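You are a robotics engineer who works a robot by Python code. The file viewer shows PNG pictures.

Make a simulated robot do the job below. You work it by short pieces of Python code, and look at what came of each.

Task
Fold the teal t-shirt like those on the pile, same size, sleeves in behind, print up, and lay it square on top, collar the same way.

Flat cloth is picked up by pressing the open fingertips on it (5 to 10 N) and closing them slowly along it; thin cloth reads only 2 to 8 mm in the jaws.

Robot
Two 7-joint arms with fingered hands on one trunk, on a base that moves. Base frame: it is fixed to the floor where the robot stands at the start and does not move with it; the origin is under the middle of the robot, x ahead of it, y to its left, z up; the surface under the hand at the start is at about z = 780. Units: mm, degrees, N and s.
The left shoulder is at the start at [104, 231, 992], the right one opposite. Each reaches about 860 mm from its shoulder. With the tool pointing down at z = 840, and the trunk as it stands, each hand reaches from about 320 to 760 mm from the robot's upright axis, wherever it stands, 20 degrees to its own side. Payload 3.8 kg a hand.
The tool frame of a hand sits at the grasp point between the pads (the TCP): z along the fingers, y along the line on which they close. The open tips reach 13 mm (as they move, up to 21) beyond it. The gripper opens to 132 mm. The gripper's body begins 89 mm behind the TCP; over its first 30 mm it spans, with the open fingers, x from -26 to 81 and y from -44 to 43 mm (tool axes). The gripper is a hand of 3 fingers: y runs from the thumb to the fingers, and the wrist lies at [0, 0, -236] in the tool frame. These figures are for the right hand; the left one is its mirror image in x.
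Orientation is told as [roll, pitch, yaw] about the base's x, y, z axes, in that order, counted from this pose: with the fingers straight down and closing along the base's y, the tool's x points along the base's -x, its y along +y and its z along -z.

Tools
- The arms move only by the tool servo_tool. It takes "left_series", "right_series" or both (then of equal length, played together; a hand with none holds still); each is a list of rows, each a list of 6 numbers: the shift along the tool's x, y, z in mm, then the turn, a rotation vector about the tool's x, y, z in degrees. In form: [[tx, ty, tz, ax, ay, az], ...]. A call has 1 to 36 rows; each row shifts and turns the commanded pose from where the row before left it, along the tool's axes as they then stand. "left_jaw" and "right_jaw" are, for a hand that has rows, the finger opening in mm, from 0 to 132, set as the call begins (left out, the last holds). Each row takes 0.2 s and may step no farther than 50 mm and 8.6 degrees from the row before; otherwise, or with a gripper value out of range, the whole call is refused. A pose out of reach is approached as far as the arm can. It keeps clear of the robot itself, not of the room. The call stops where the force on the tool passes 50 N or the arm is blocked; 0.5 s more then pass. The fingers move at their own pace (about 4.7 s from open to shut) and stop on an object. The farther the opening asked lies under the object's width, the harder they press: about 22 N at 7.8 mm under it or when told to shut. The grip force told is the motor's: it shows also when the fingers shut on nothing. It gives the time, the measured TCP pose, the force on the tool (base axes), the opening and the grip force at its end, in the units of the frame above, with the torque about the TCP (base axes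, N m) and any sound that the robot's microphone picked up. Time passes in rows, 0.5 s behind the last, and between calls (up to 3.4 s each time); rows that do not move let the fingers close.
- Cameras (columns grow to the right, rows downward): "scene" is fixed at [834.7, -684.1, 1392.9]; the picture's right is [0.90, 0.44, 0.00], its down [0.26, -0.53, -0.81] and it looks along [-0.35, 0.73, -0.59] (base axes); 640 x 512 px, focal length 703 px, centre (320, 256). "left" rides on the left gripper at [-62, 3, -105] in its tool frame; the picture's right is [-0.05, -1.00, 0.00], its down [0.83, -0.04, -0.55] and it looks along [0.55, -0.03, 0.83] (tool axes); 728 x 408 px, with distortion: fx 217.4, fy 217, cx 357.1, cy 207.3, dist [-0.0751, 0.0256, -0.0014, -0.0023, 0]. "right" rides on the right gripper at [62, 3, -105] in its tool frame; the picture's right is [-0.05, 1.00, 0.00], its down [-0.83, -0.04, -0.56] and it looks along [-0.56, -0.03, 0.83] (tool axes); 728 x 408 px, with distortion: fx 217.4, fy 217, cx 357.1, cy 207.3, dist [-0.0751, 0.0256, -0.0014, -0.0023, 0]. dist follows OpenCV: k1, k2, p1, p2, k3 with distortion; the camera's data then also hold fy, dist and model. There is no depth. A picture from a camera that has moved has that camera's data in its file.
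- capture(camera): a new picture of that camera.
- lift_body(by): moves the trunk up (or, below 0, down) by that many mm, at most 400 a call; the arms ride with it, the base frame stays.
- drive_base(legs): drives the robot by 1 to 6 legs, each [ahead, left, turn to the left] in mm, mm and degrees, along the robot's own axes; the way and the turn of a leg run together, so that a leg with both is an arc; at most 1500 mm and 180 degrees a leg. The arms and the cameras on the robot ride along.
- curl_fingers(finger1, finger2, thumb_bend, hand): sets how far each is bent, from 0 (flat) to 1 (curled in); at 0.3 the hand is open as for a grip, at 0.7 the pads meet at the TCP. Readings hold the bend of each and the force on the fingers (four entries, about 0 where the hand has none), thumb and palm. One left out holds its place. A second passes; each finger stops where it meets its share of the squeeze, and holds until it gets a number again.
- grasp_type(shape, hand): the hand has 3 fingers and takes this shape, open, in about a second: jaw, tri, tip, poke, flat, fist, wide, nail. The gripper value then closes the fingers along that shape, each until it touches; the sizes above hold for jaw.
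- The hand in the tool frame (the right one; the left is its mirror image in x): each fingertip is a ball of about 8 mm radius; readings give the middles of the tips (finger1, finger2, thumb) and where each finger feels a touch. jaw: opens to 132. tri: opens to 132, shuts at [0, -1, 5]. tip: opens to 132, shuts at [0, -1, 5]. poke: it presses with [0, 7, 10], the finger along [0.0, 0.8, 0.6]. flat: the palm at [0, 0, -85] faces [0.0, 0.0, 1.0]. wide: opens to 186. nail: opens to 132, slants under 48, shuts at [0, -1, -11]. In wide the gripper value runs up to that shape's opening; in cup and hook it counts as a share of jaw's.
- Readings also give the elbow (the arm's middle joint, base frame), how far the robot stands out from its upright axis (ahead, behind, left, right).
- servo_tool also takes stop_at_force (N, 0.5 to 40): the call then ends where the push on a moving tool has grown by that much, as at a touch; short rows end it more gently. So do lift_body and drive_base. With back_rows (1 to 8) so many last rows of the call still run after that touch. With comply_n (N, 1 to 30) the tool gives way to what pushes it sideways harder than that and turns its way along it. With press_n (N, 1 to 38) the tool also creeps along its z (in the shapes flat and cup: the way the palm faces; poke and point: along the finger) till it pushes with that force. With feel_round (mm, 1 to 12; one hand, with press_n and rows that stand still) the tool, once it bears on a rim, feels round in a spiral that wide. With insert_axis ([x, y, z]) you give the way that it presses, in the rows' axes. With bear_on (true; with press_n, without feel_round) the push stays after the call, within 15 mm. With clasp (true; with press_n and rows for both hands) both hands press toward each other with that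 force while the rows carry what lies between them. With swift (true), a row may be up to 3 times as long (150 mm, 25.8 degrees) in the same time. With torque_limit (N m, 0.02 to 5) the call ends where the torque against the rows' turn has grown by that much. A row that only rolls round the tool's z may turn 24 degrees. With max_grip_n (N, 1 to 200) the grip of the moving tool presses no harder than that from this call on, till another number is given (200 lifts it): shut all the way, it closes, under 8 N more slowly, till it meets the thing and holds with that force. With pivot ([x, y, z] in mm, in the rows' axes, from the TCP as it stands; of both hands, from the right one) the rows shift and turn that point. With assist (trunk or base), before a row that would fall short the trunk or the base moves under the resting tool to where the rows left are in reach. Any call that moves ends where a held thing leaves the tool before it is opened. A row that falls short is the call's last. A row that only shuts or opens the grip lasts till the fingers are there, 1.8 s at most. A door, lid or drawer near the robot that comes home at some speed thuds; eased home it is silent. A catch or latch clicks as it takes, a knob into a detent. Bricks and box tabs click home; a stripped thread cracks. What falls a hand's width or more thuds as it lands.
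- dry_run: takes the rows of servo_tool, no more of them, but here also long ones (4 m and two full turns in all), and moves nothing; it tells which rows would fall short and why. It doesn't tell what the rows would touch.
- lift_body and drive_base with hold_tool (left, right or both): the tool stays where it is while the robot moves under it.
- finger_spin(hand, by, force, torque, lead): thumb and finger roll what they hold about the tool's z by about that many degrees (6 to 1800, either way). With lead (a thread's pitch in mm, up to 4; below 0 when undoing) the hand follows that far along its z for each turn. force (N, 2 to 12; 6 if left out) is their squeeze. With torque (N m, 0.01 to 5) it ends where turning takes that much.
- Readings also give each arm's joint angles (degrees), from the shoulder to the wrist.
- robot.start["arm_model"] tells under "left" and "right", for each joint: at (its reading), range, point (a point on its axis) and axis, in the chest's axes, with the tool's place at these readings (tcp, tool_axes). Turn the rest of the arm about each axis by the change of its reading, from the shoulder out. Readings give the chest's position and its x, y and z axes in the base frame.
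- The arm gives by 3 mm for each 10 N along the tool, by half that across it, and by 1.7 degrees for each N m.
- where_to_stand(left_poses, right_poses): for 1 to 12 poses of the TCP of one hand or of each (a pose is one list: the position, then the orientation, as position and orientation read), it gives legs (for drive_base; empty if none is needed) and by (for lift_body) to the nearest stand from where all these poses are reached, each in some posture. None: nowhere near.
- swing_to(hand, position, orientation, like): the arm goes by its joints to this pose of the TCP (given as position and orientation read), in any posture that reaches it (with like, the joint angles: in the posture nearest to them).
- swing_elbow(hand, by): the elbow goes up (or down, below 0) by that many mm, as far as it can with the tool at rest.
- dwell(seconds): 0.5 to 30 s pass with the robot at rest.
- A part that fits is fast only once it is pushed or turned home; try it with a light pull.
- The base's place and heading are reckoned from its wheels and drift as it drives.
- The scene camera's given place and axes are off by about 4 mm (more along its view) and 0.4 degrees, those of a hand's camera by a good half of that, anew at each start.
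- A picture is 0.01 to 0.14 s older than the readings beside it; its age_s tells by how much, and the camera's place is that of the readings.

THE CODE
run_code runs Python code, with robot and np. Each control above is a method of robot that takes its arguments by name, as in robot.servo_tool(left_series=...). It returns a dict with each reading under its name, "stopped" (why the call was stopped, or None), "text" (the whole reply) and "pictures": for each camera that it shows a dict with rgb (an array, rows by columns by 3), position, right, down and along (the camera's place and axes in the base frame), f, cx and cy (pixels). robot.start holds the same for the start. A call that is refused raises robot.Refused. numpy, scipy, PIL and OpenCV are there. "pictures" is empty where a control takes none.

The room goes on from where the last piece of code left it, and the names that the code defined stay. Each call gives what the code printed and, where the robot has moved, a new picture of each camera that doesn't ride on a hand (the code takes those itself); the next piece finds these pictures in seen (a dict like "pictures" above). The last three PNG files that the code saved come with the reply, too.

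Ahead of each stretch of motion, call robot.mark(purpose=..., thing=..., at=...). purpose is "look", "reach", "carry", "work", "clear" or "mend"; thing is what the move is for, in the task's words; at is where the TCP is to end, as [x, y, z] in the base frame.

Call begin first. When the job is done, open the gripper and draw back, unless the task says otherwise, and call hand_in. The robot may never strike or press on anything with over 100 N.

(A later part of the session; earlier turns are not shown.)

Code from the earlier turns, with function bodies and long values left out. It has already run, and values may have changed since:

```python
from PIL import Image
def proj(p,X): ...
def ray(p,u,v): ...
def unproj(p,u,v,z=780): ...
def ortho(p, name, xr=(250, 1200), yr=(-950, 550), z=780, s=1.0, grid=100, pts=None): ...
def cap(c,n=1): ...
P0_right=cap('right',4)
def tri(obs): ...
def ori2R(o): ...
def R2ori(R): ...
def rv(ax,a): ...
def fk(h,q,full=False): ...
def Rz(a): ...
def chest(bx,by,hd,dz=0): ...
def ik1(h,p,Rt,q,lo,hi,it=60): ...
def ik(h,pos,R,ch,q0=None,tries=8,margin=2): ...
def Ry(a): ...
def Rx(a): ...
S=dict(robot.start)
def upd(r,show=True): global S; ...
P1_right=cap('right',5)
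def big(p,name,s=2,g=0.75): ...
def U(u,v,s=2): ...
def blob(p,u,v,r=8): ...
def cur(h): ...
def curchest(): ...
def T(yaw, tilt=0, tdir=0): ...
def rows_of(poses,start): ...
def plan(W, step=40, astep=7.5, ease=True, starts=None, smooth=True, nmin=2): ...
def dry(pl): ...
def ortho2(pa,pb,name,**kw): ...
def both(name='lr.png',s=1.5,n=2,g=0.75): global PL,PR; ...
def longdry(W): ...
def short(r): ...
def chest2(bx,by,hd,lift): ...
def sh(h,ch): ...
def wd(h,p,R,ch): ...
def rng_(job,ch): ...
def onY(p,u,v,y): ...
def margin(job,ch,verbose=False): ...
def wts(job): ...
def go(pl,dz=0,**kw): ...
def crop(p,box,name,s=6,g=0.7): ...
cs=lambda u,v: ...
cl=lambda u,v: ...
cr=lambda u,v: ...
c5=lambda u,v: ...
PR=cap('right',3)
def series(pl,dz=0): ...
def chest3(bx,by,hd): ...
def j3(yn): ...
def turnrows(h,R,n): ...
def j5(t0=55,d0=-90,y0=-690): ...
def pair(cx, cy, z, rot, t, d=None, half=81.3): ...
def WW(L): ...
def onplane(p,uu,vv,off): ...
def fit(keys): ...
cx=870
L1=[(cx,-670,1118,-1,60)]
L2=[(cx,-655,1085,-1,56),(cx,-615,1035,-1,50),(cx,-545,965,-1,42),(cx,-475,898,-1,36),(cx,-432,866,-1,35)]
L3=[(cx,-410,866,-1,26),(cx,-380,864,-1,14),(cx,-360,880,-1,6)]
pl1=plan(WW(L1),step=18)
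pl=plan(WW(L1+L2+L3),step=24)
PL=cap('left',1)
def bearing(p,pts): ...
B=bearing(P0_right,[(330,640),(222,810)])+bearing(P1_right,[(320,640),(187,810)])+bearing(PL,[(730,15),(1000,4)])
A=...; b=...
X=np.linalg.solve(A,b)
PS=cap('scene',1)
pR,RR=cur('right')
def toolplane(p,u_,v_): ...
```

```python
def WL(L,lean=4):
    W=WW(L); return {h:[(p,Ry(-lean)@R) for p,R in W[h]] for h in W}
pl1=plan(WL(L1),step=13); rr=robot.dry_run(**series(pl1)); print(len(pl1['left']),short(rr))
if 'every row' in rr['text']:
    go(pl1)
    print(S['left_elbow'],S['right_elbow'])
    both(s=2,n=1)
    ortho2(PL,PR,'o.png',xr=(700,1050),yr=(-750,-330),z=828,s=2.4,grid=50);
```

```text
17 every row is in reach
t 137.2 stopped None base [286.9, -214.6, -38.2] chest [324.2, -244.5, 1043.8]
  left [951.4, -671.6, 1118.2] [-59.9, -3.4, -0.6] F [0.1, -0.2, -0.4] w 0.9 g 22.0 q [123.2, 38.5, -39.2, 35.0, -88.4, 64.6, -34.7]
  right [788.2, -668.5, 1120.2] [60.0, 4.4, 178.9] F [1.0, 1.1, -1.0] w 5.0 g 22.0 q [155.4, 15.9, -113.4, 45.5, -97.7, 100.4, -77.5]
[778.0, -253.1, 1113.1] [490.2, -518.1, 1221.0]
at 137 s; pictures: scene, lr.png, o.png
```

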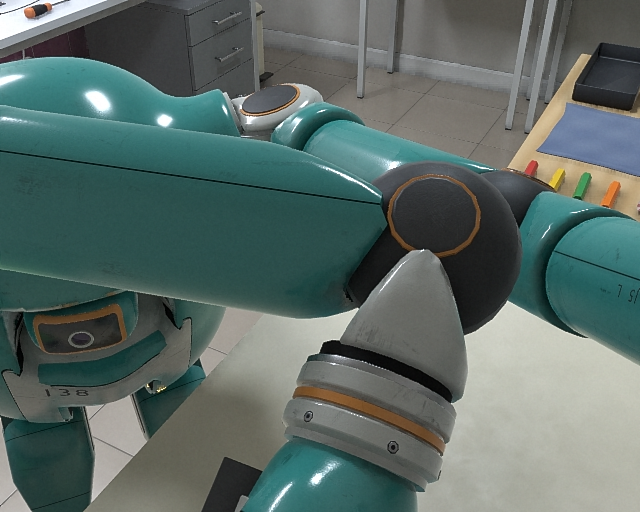

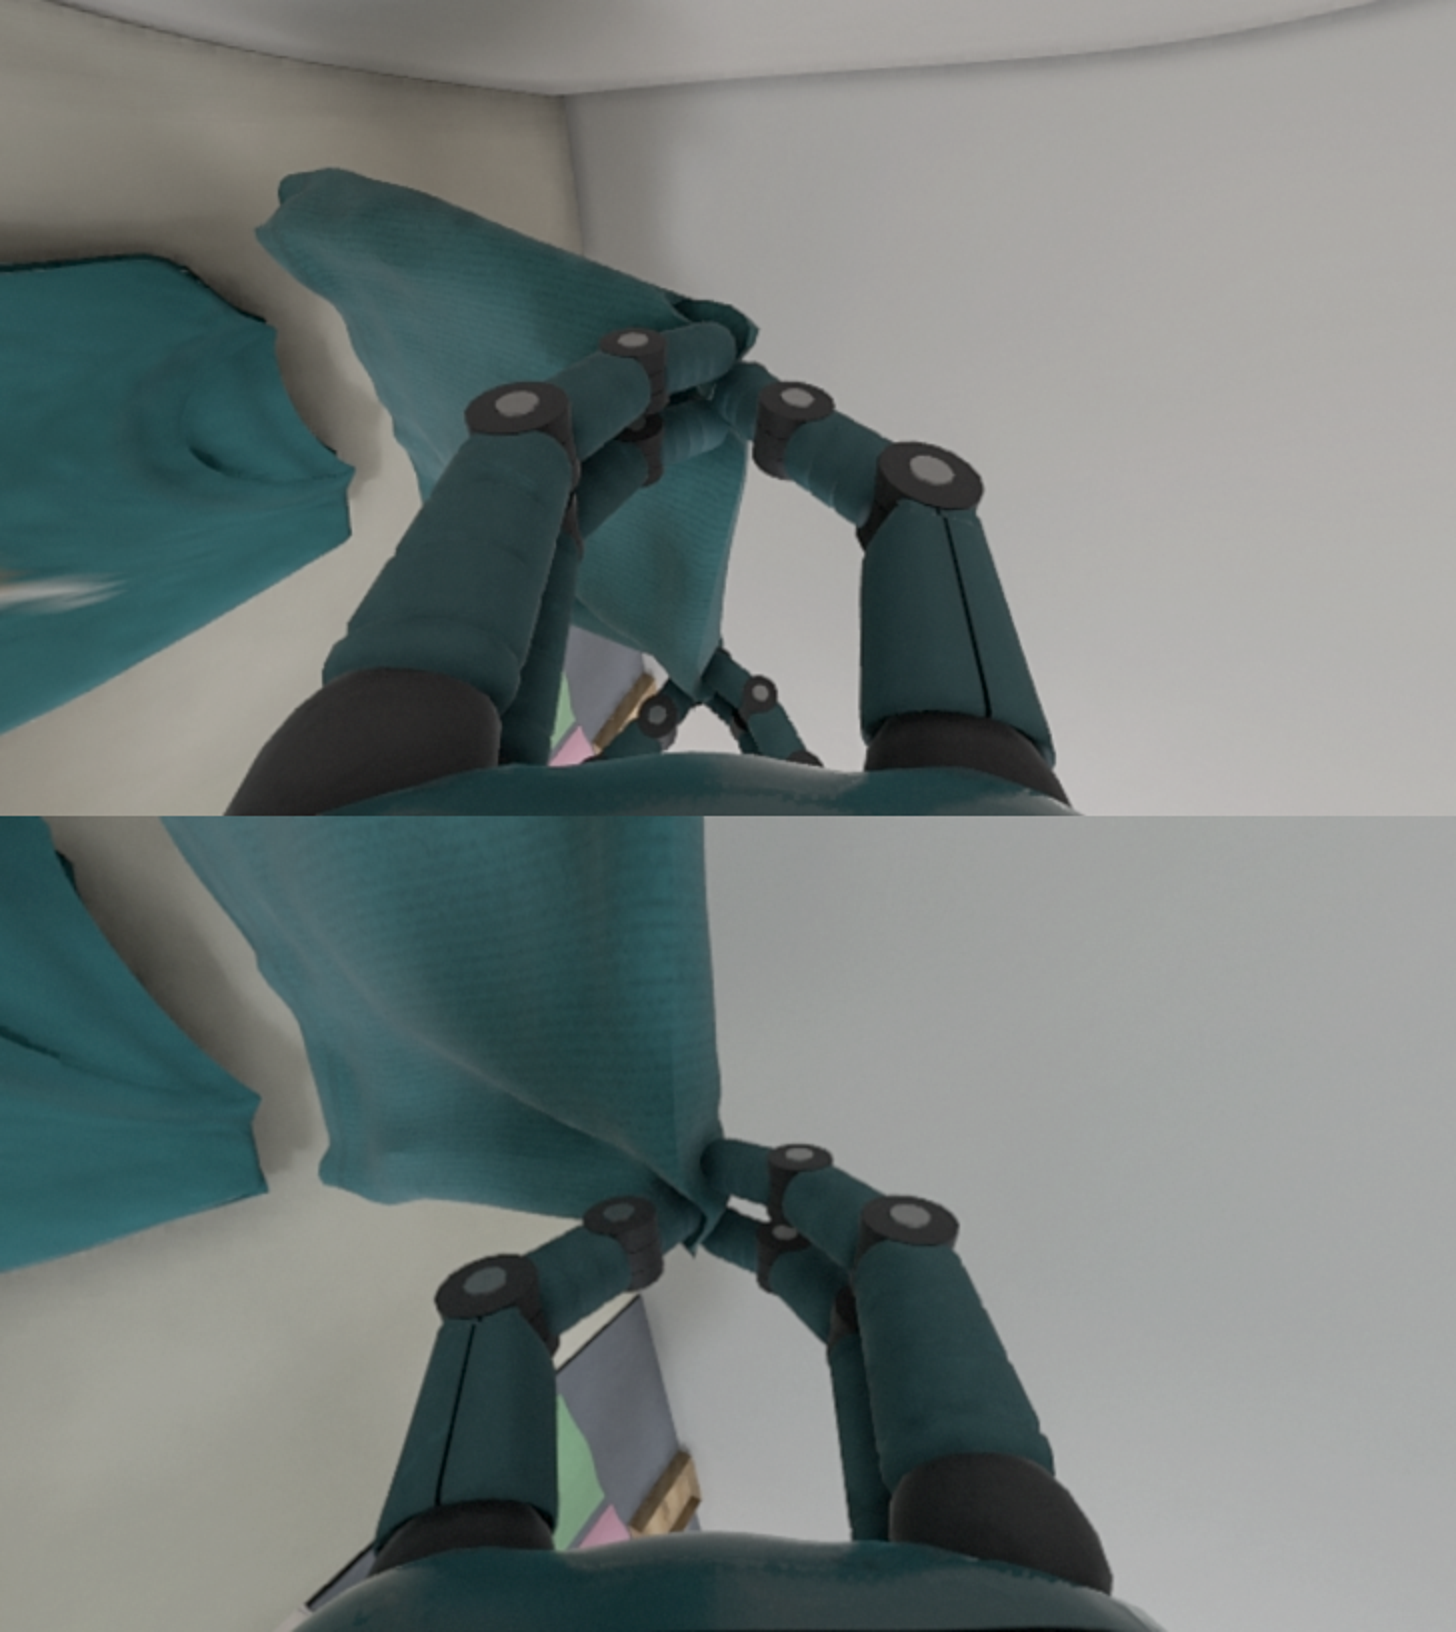

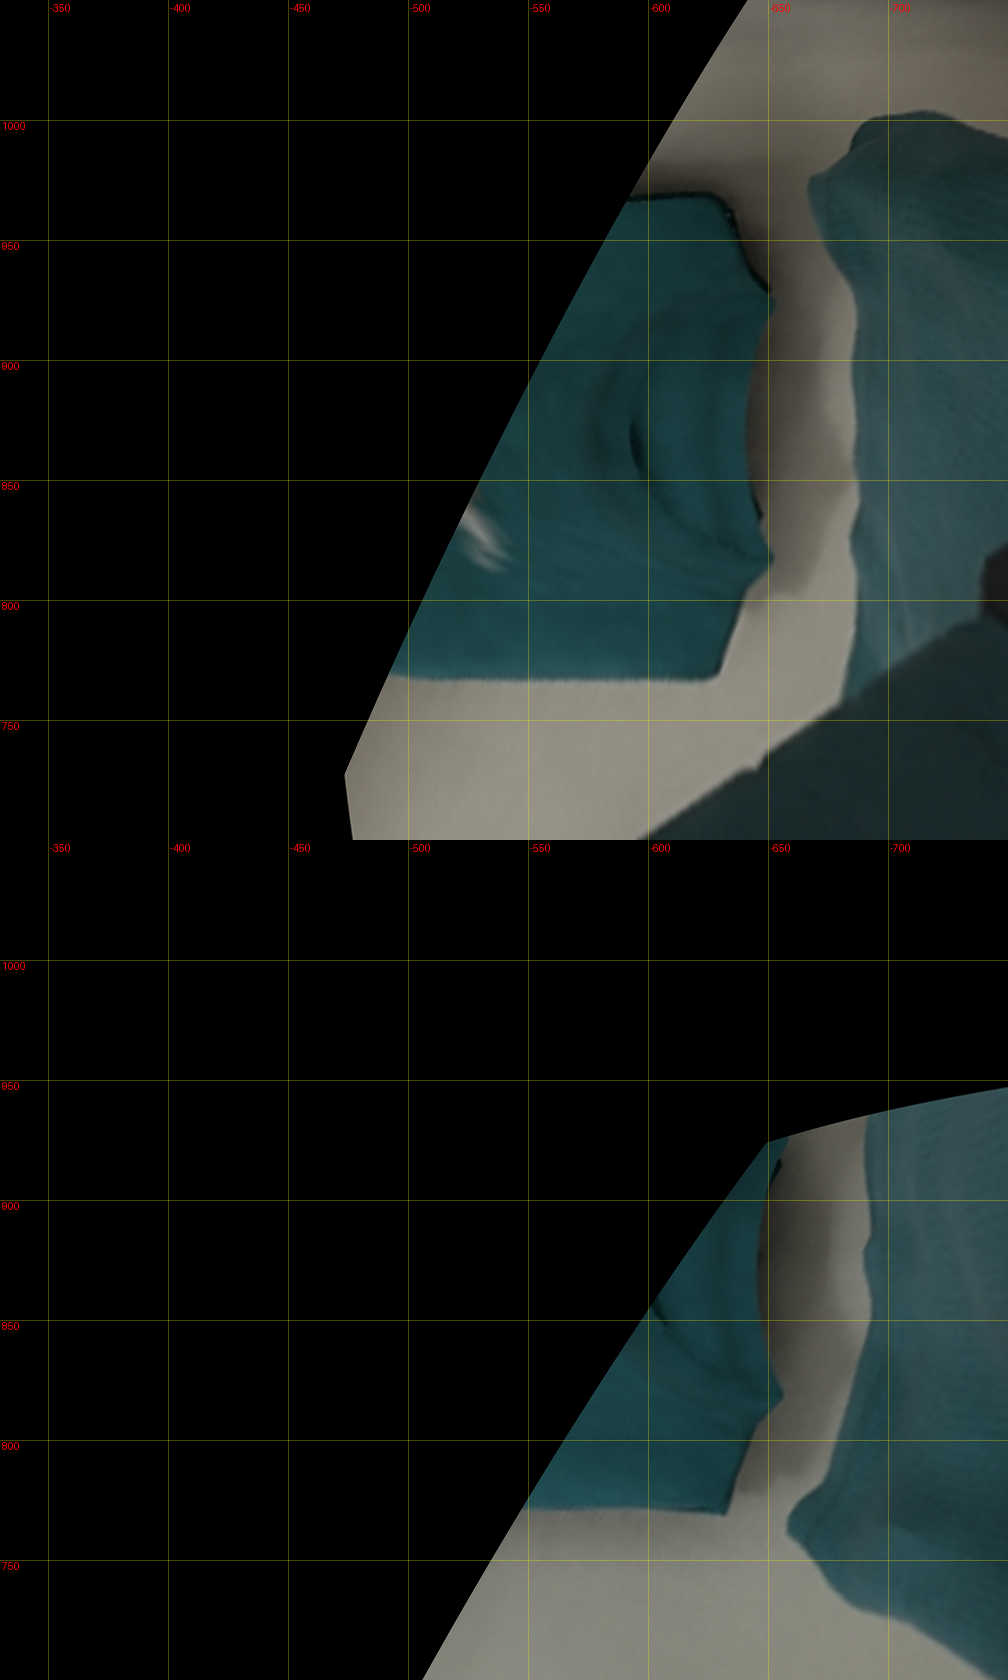

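```python
PL=cap('left',1);PR=cap('right',1)
crop(PL,(100,60,420,360),'c1.png',4); crop(PR,(60,0,400,240),'c2.png',4)
print(PL['position'],PR['position'])
for nm,p,pts in [('L',PL,[(256,232),(280,185),(330,168),(420,195),(560,248),(670,292),(755,325),(345,320),(385,410),(420,490)]),('R',PR,[(320,1172-816),(385,1202-816),(440,1198-816),(575,1215-816),(300,1030-816),(258,962-816)])]:
    for q in pts:
        d=ray(p,*U(*q)); print(nm,q,[(p['position']+d*(y-p['position'][1])/d[1]).round().tolist() for y in (-655,-670,-685)])
```

```text
[1011.2 -580.  1171.8] [ 847.4 -580.6 1180.4]
L (256, 232) [[980.0, -655.0, 875.0], [974.0, -670.0, 816.0], [967.0, -685.0, 757.0]]
L (280, 185) [[1001.0, -655.0, 931.0], [999.0, -670.0, 883.0], [997.0, -685.0, 835.0]]
L (330, 168) [[1007.0, -655.0, 980.0], [1006.0, -670.0, 942.0], [1006.0, -685.0, 903.0]]
L (420, 195) [[1000.0, -655.0, 1030.0], [998.0, -670.0, 1002.0], [996.0, -685.0, 973.0]]
L (560, 248) [[990.0, -655.0, 1085.0], [986.0, -670.0, 1068.0], [982.0, -685.0, 1051.0]]
L (670, 292) [[984.0, -655.0, 1117.0], [978.0, -670.0, 1106.0], [973.0, -685.0, 1095.0]]
L (755, 325) [[980.0, -655.0, 1137.0], [974.0, -670.0, 1130.0], [968.0, -685.0, 1124.0]]
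L (345, 320) [[946.0, -655.0, 932.0], [933.0, -670.0, 884.0], [920.0, -685.0, 836.0]]
L (385, 410) [[896.0, -655.0, 928.0], [873.0, -670.0, 880.0], [850.0, -685.0, 831.0]]
L (420, 490) [[837.0, -655.0, 922.0], [803.0, -670.0, 872.0], [768.0, -685.0, 822.0]]
R (320, 356) [[774.0, -655.0, 850.0], [759.0, -670.0, 783.0], [744.0, -685.0, 716.0]]
R (385, 386) [[765.0, -655.0, 925.0], [749.0, -670.0, 874.0], [732.0, -685.0, 823.0]]
R (440, 382) [[778.0, -655.0, 991.0], [764.0, -670.0, 953.0], [750.0, -685.0, 915.0]]
R (575, 399) [[785.0, -655.0, 1077.0], [773.0, -670.0, 1056.0], [760.0, -685.0, 1036.0]]
R (300, 214) [[848.0, -655.0, 944.0], [848.0, -670.0, 897.0], [848.0, -685.0, 849.0]]
R (258, 146) [[871.0, -655.0, 944.0], [875.0, -670.0, 896.0], [880.0, -685.0, 848.0]]
at 138 s; pictures: c1.png, c2.png
```

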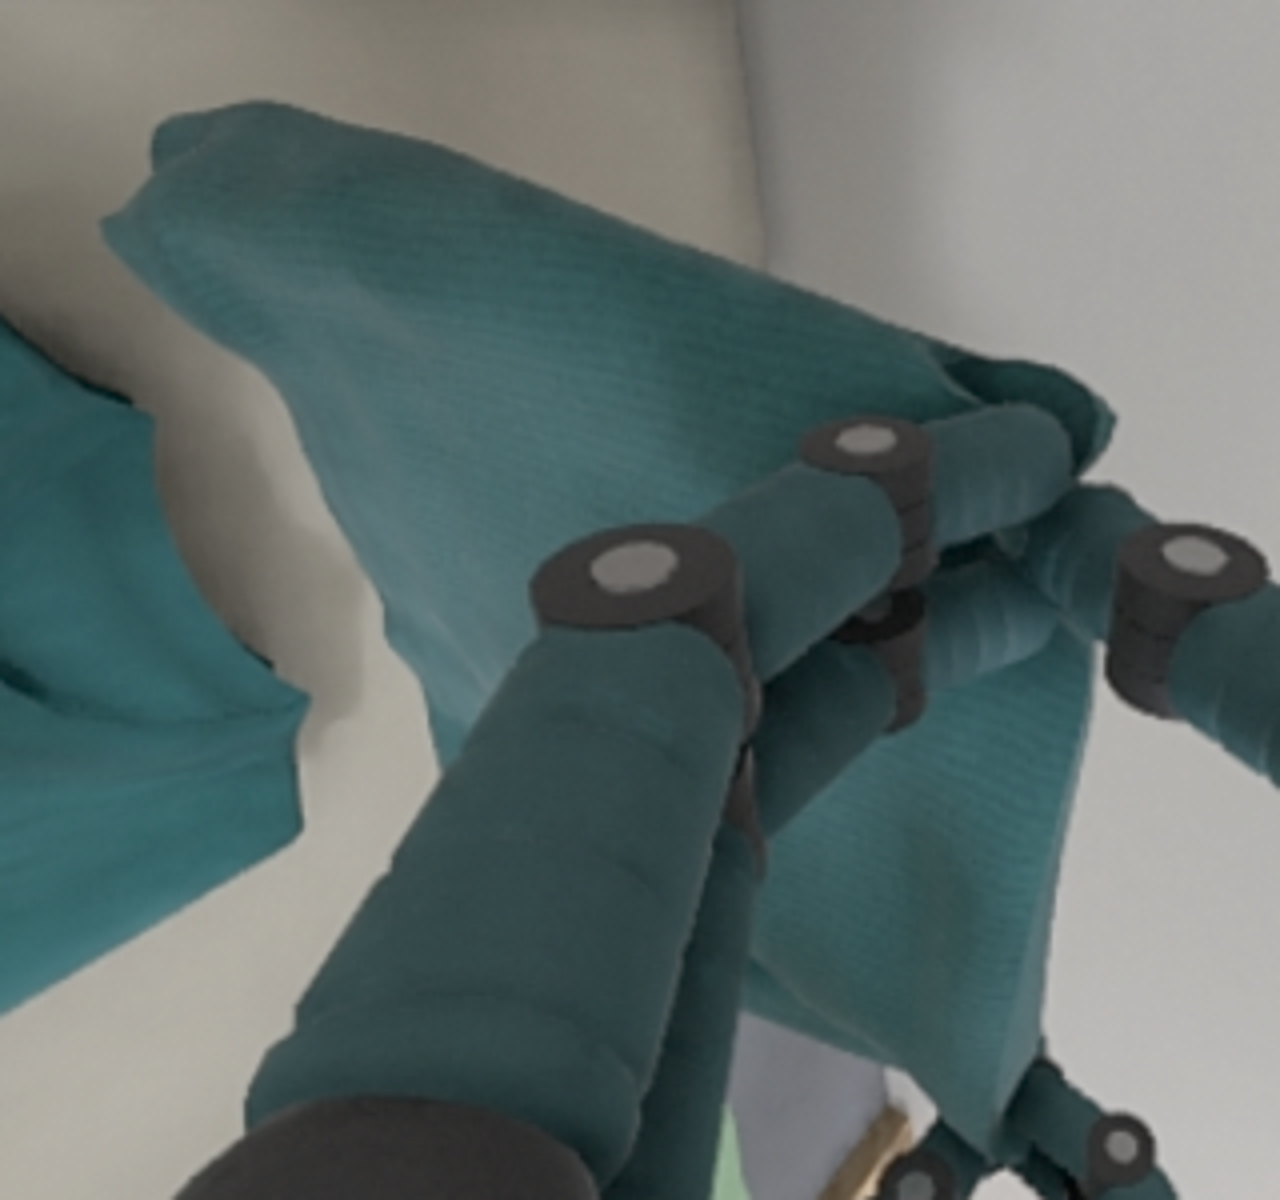

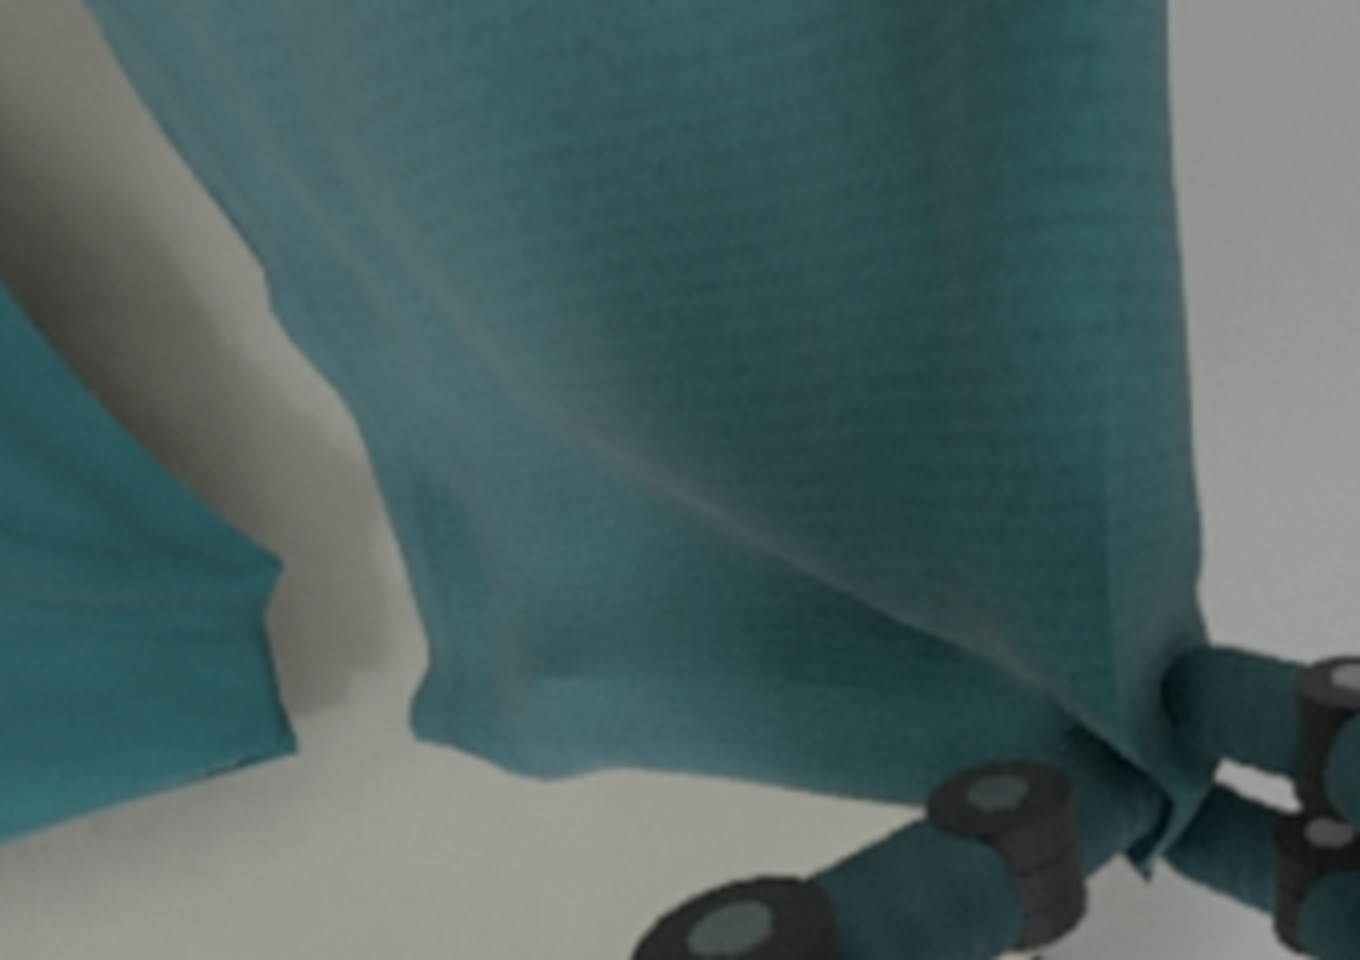

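```python
import inspect
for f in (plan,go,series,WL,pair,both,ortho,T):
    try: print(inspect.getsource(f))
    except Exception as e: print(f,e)
print(cur('left'),cur('right'))
both('now',2,1)
```

```text
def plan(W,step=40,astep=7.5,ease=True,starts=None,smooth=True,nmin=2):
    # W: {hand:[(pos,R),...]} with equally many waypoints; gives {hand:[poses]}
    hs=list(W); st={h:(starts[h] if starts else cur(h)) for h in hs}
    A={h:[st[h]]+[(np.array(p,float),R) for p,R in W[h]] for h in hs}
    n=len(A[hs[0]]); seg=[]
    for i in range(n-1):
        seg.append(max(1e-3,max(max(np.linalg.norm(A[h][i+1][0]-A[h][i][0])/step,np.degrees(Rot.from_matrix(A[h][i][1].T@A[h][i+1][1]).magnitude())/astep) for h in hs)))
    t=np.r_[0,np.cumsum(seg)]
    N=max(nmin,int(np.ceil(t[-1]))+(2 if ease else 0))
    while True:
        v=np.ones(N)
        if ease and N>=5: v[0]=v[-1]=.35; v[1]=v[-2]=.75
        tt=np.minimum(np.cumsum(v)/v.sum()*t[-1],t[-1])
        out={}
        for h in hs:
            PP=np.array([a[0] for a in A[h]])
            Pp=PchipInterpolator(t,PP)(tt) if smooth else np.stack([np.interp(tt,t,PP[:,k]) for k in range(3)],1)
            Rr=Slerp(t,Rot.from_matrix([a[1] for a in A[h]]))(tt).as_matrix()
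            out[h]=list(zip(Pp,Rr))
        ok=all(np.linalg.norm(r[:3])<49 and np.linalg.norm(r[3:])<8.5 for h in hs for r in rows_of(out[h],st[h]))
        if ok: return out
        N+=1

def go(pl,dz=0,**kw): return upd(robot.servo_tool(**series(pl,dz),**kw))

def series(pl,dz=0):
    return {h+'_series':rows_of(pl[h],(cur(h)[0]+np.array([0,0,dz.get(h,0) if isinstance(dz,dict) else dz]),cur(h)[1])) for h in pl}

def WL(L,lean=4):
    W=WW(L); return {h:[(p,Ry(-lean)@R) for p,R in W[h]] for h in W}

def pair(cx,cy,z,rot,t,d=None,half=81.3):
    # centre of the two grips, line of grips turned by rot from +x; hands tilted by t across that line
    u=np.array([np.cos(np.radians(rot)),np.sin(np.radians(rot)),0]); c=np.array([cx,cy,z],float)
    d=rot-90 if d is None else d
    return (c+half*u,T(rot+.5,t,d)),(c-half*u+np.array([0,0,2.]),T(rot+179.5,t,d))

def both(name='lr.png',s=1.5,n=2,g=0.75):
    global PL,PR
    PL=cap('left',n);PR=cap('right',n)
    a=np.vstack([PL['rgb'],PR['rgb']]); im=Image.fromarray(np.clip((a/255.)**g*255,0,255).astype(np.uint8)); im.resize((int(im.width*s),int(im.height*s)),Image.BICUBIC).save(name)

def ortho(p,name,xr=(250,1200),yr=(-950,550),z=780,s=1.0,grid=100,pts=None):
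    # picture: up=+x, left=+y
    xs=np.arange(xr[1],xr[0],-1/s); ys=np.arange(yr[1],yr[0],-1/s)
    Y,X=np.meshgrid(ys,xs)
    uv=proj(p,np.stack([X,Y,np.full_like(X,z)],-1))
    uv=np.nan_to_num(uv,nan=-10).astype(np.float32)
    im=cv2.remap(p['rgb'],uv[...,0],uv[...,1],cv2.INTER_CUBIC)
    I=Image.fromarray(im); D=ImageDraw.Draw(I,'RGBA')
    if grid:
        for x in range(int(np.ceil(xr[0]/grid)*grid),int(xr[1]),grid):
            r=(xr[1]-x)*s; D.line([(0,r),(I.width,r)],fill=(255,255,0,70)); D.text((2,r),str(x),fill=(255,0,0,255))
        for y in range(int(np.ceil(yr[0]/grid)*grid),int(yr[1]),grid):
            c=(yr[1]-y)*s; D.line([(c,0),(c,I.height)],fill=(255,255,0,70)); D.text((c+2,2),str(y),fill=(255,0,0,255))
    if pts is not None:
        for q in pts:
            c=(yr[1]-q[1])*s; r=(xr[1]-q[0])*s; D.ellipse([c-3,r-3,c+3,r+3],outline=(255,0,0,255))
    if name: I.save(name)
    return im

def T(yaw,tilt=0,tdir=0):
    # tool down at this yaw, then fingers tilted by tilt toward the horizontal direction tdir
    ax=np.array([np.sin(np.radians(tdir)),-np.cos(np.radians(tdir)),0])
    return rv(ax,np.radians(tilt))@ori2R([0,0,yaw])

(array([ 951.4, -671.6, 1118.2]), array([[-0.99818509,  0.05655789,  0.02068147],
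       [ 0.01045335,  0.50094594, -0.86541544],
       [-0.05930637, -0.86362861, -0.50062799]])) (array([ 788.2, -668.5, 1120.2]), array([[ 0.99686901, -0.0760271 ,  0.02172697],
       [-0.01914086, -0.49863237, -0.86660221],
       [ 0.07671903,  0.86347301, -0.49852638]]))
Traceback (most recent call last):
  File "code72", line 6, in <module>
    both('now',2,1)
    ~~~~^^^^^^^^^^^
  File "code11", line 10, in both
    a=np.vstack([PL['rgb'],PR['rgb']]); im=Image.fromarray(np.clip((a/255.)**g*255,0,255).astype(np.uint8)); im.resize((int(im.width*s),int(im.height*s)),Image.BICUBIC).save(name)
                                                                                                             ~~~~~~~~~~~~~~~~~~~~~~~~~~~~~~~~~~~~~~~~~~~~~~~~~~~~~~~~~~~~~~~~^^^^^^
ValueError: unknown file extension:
at 138 s; pictures: none, as the robot has not moved
```

```python
both('now.png',2,2)
cx=870
L2=[(cx,-655,1085,-1,56),(cx,-615,1035,-1,50),(cx,-545,965,-1,42),(cx,-475,898,-1,36),(cx,-432,866,-1,35)]
pl=plan(WL(L2),step=20); print(len(pl['left']))
print(short(robot.dry_run(**series(pl))))
s=cap('scene',1); Image.fromarray(s['rgb']).resize((1280,1024),Image.BICUBIC).save('sc.png')
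```

```text
20
every row is in reach
at 138 s; pictures: scene, now.png, sc.png
```

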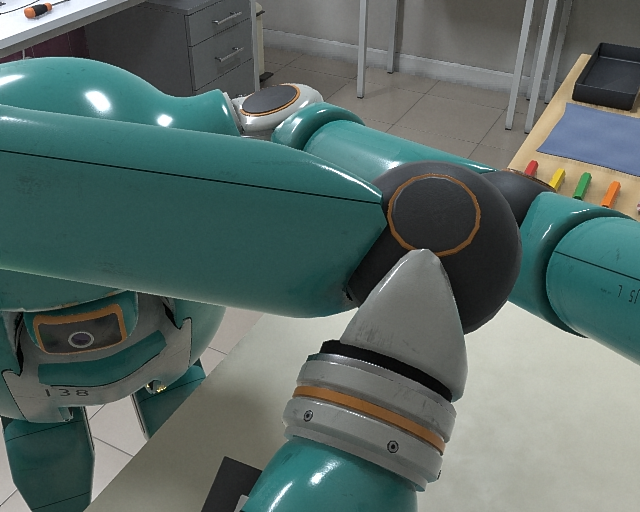

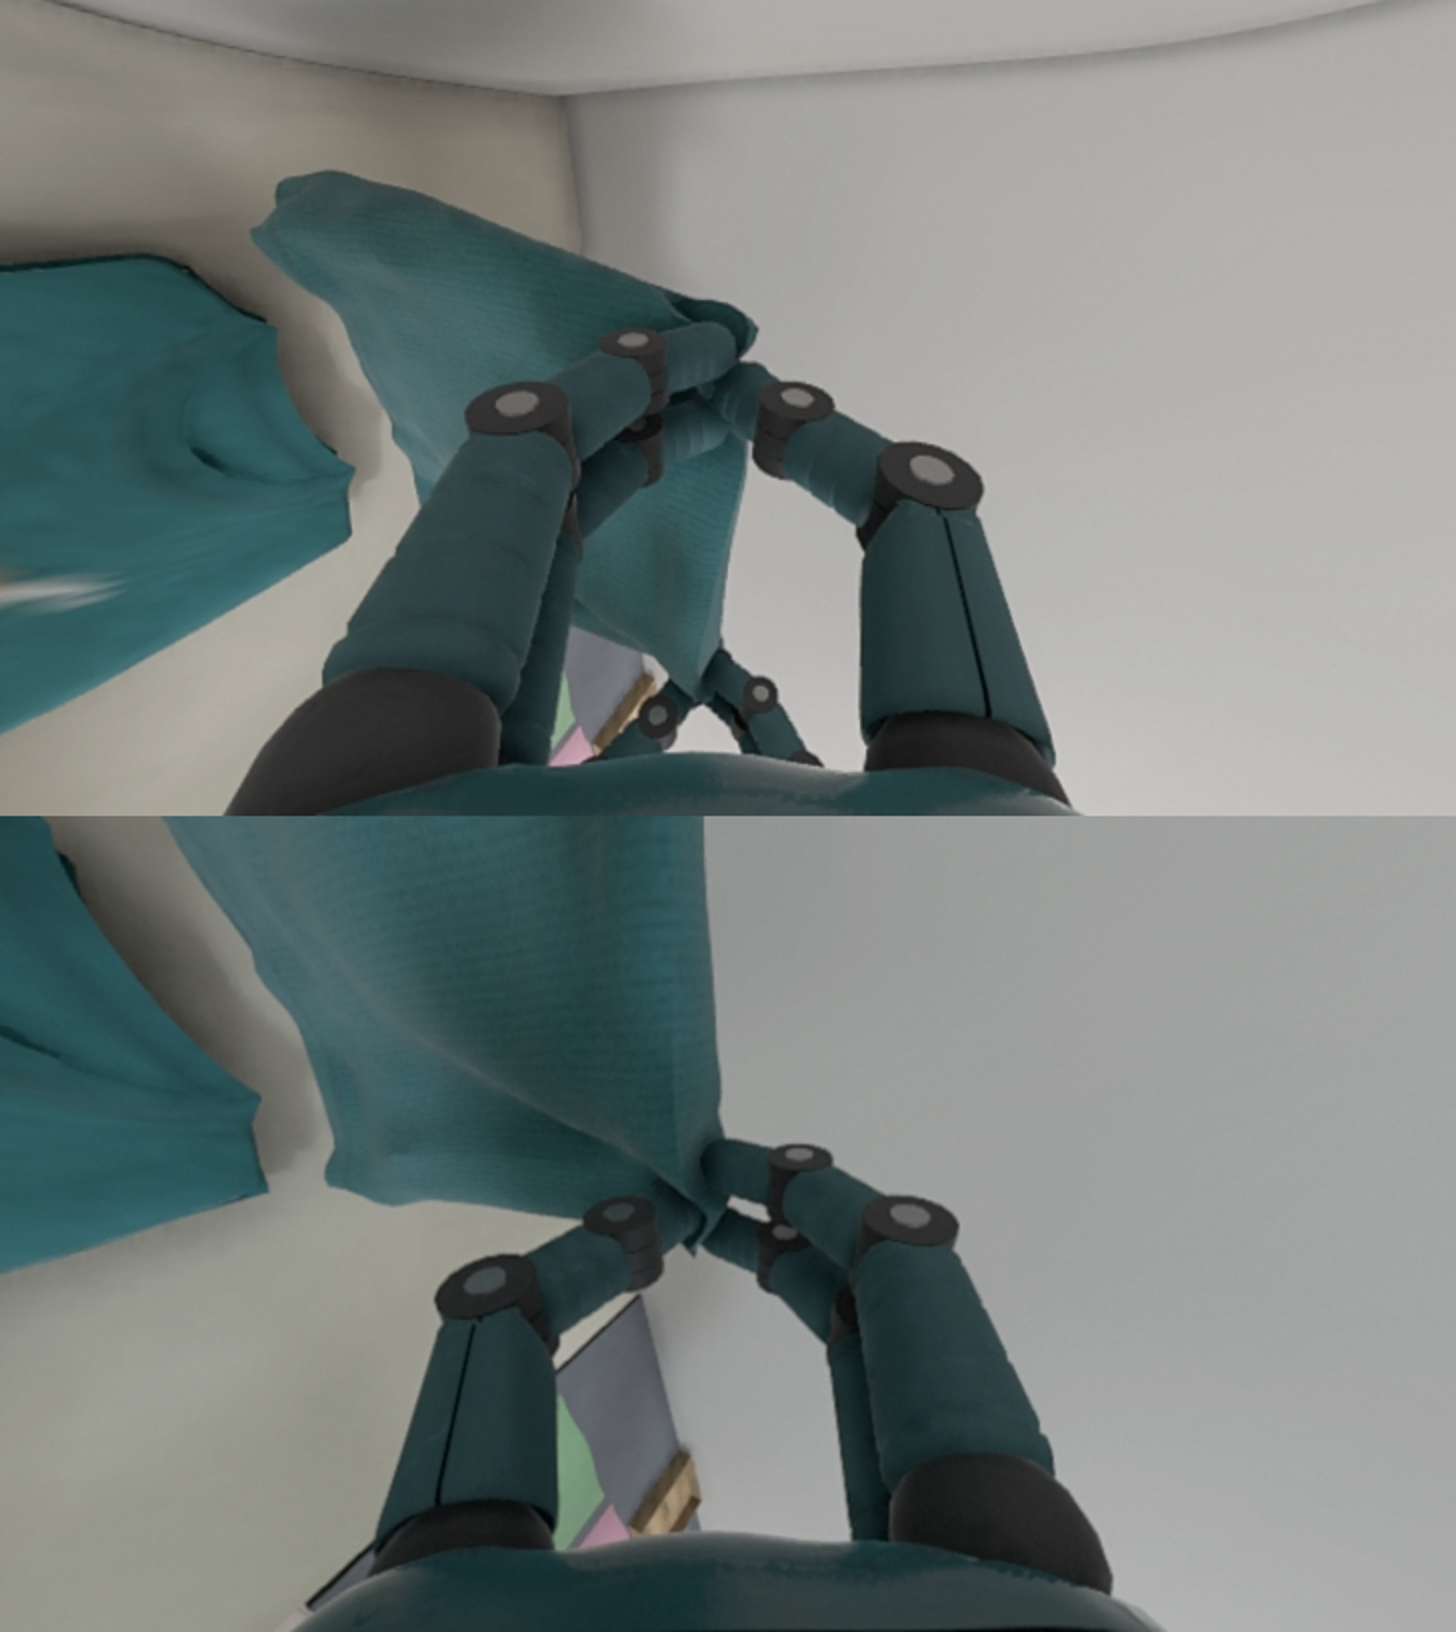

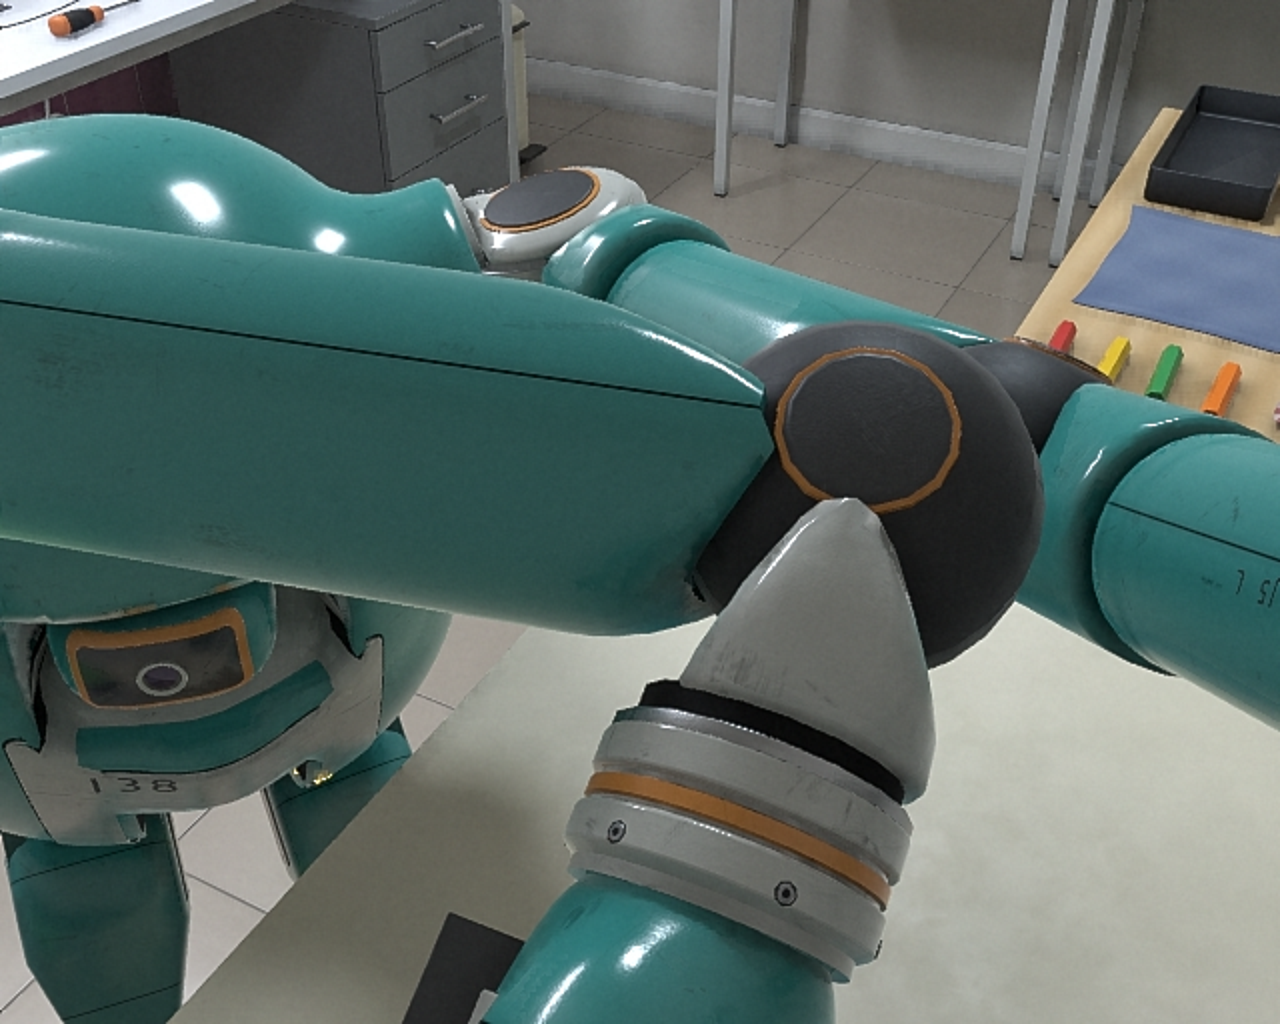

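```python
L2a=[(864,-655,1085,-1,56),(862,-615,1035,-1,50),(864,-545,965,-1,42)]
pl=plan(WL(L2a),step=18); print(len(pl['left']), short(robot.dry_run(**series(pl))))
robot.mark(purpose='carry',thing='teal t-shirt',at=[949,-432,866])
r=go(pl)
print(r['stopped'],cur('left')[0],cur('right')[0])
both('now.png',2,2)
ortho2(PL,PR,'o.png',xr=(680,1060),yr=(-760,-330),z=838,s=2,grid=50) 
```

```text
14 every row is in reach
t 141.5 stopped None base [286.9, -214.7, -38.2] chest [324.3, -244.3, 1043.8]
  left [946.2, -546.2, 964.1] [-42.1, -3.6, -0.8] F [0.0, -0.2, 0.1] w 0.9 g 22.1 q [102.4, 58.4, -43.7, 73.0, -90.5, 69.9, -19.3]
  right [783.7, -543.1, 967.1] [42.0, 4.4, 178.5] F [0.4, 0.6, -0.4] w 5.0 g 21.9 q [148.5, 12.5, -103.9, 59.3, -87.9, 98.8, -55.0]
None [ 946.2 -546.2  964.1] [ 783.7 -543.1  967.1]
at 142 s; pictures: scene, now.png, o.png
```

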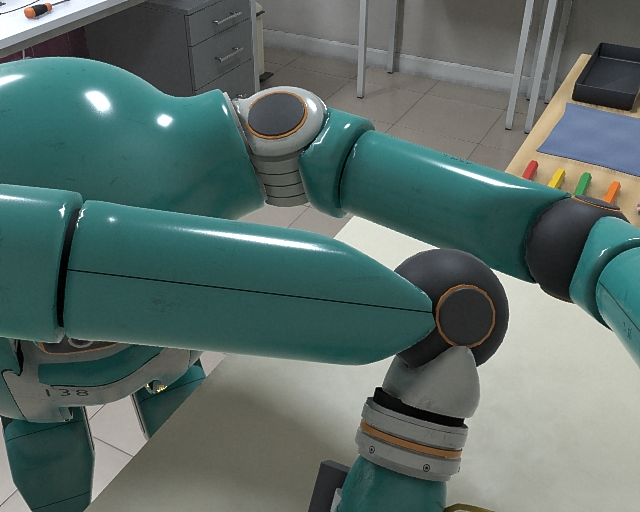

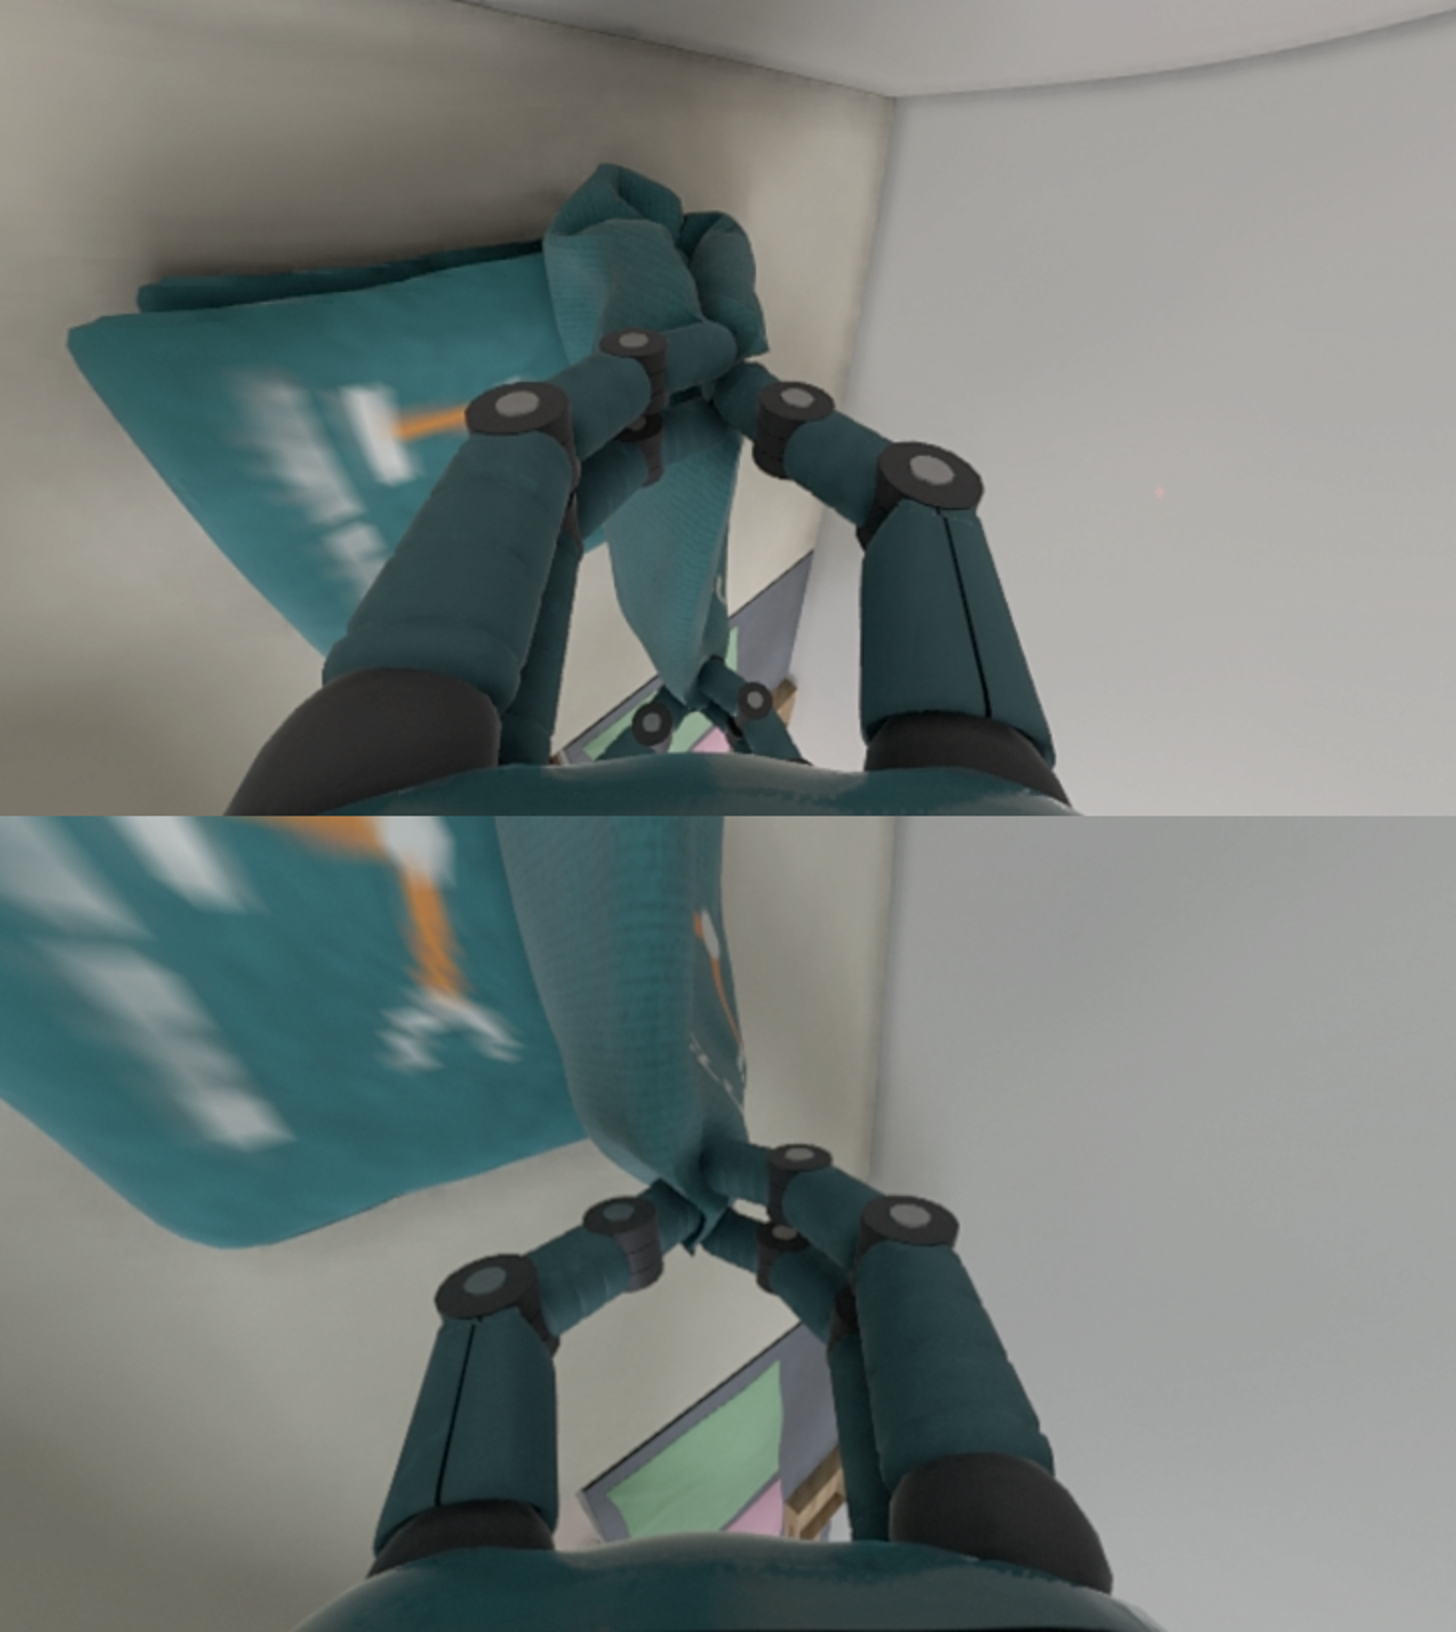

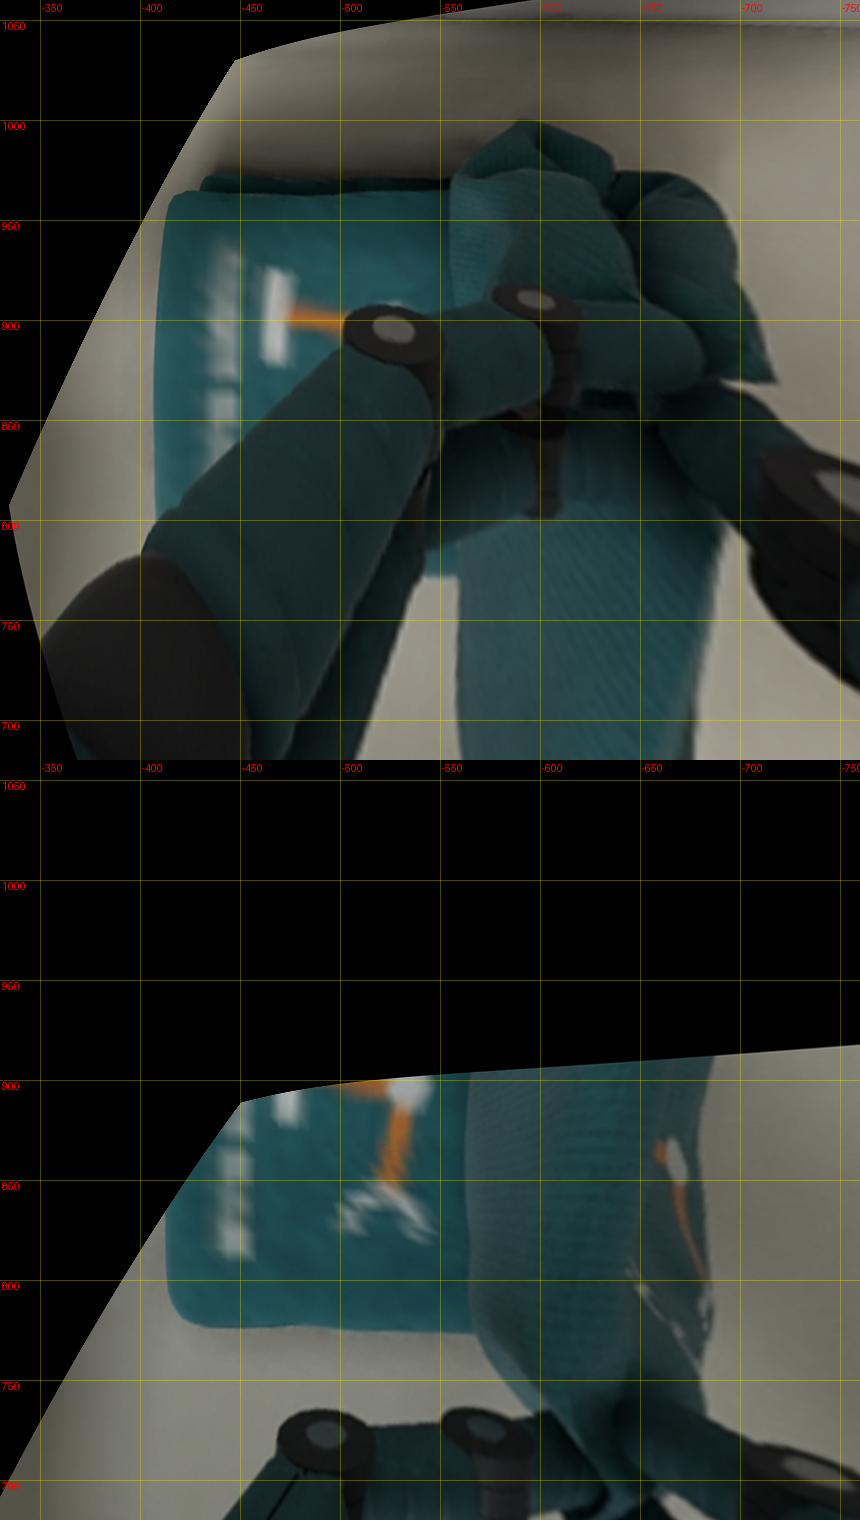

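```python
PLm,PRm=cap('left',4),cap('right',4)
def cropg(p,box,name,s=6,g=0.6):
    a=p['rgb'][box[1]:box[3],box[0]:box[2]]
    im=Image.fromarray(np.clip((a/255.)**g*255*1.15,0,255).astype(np.uint8)); im.resize((im.width*s,im.height*s),Image.BICUBIC).save(name)
cropg(PLm,(240,60,420,210),'c1.png',7)
cropg(PRm,(220,0,420,230),'c2.png',5)
print(PLm['position'],PRm['position'])
```

```text
[1004.1 -474.7 1044.2] [ 840.9 -477.2 1051.9]
at 142 s; pictures: c1.png, c2.png
```

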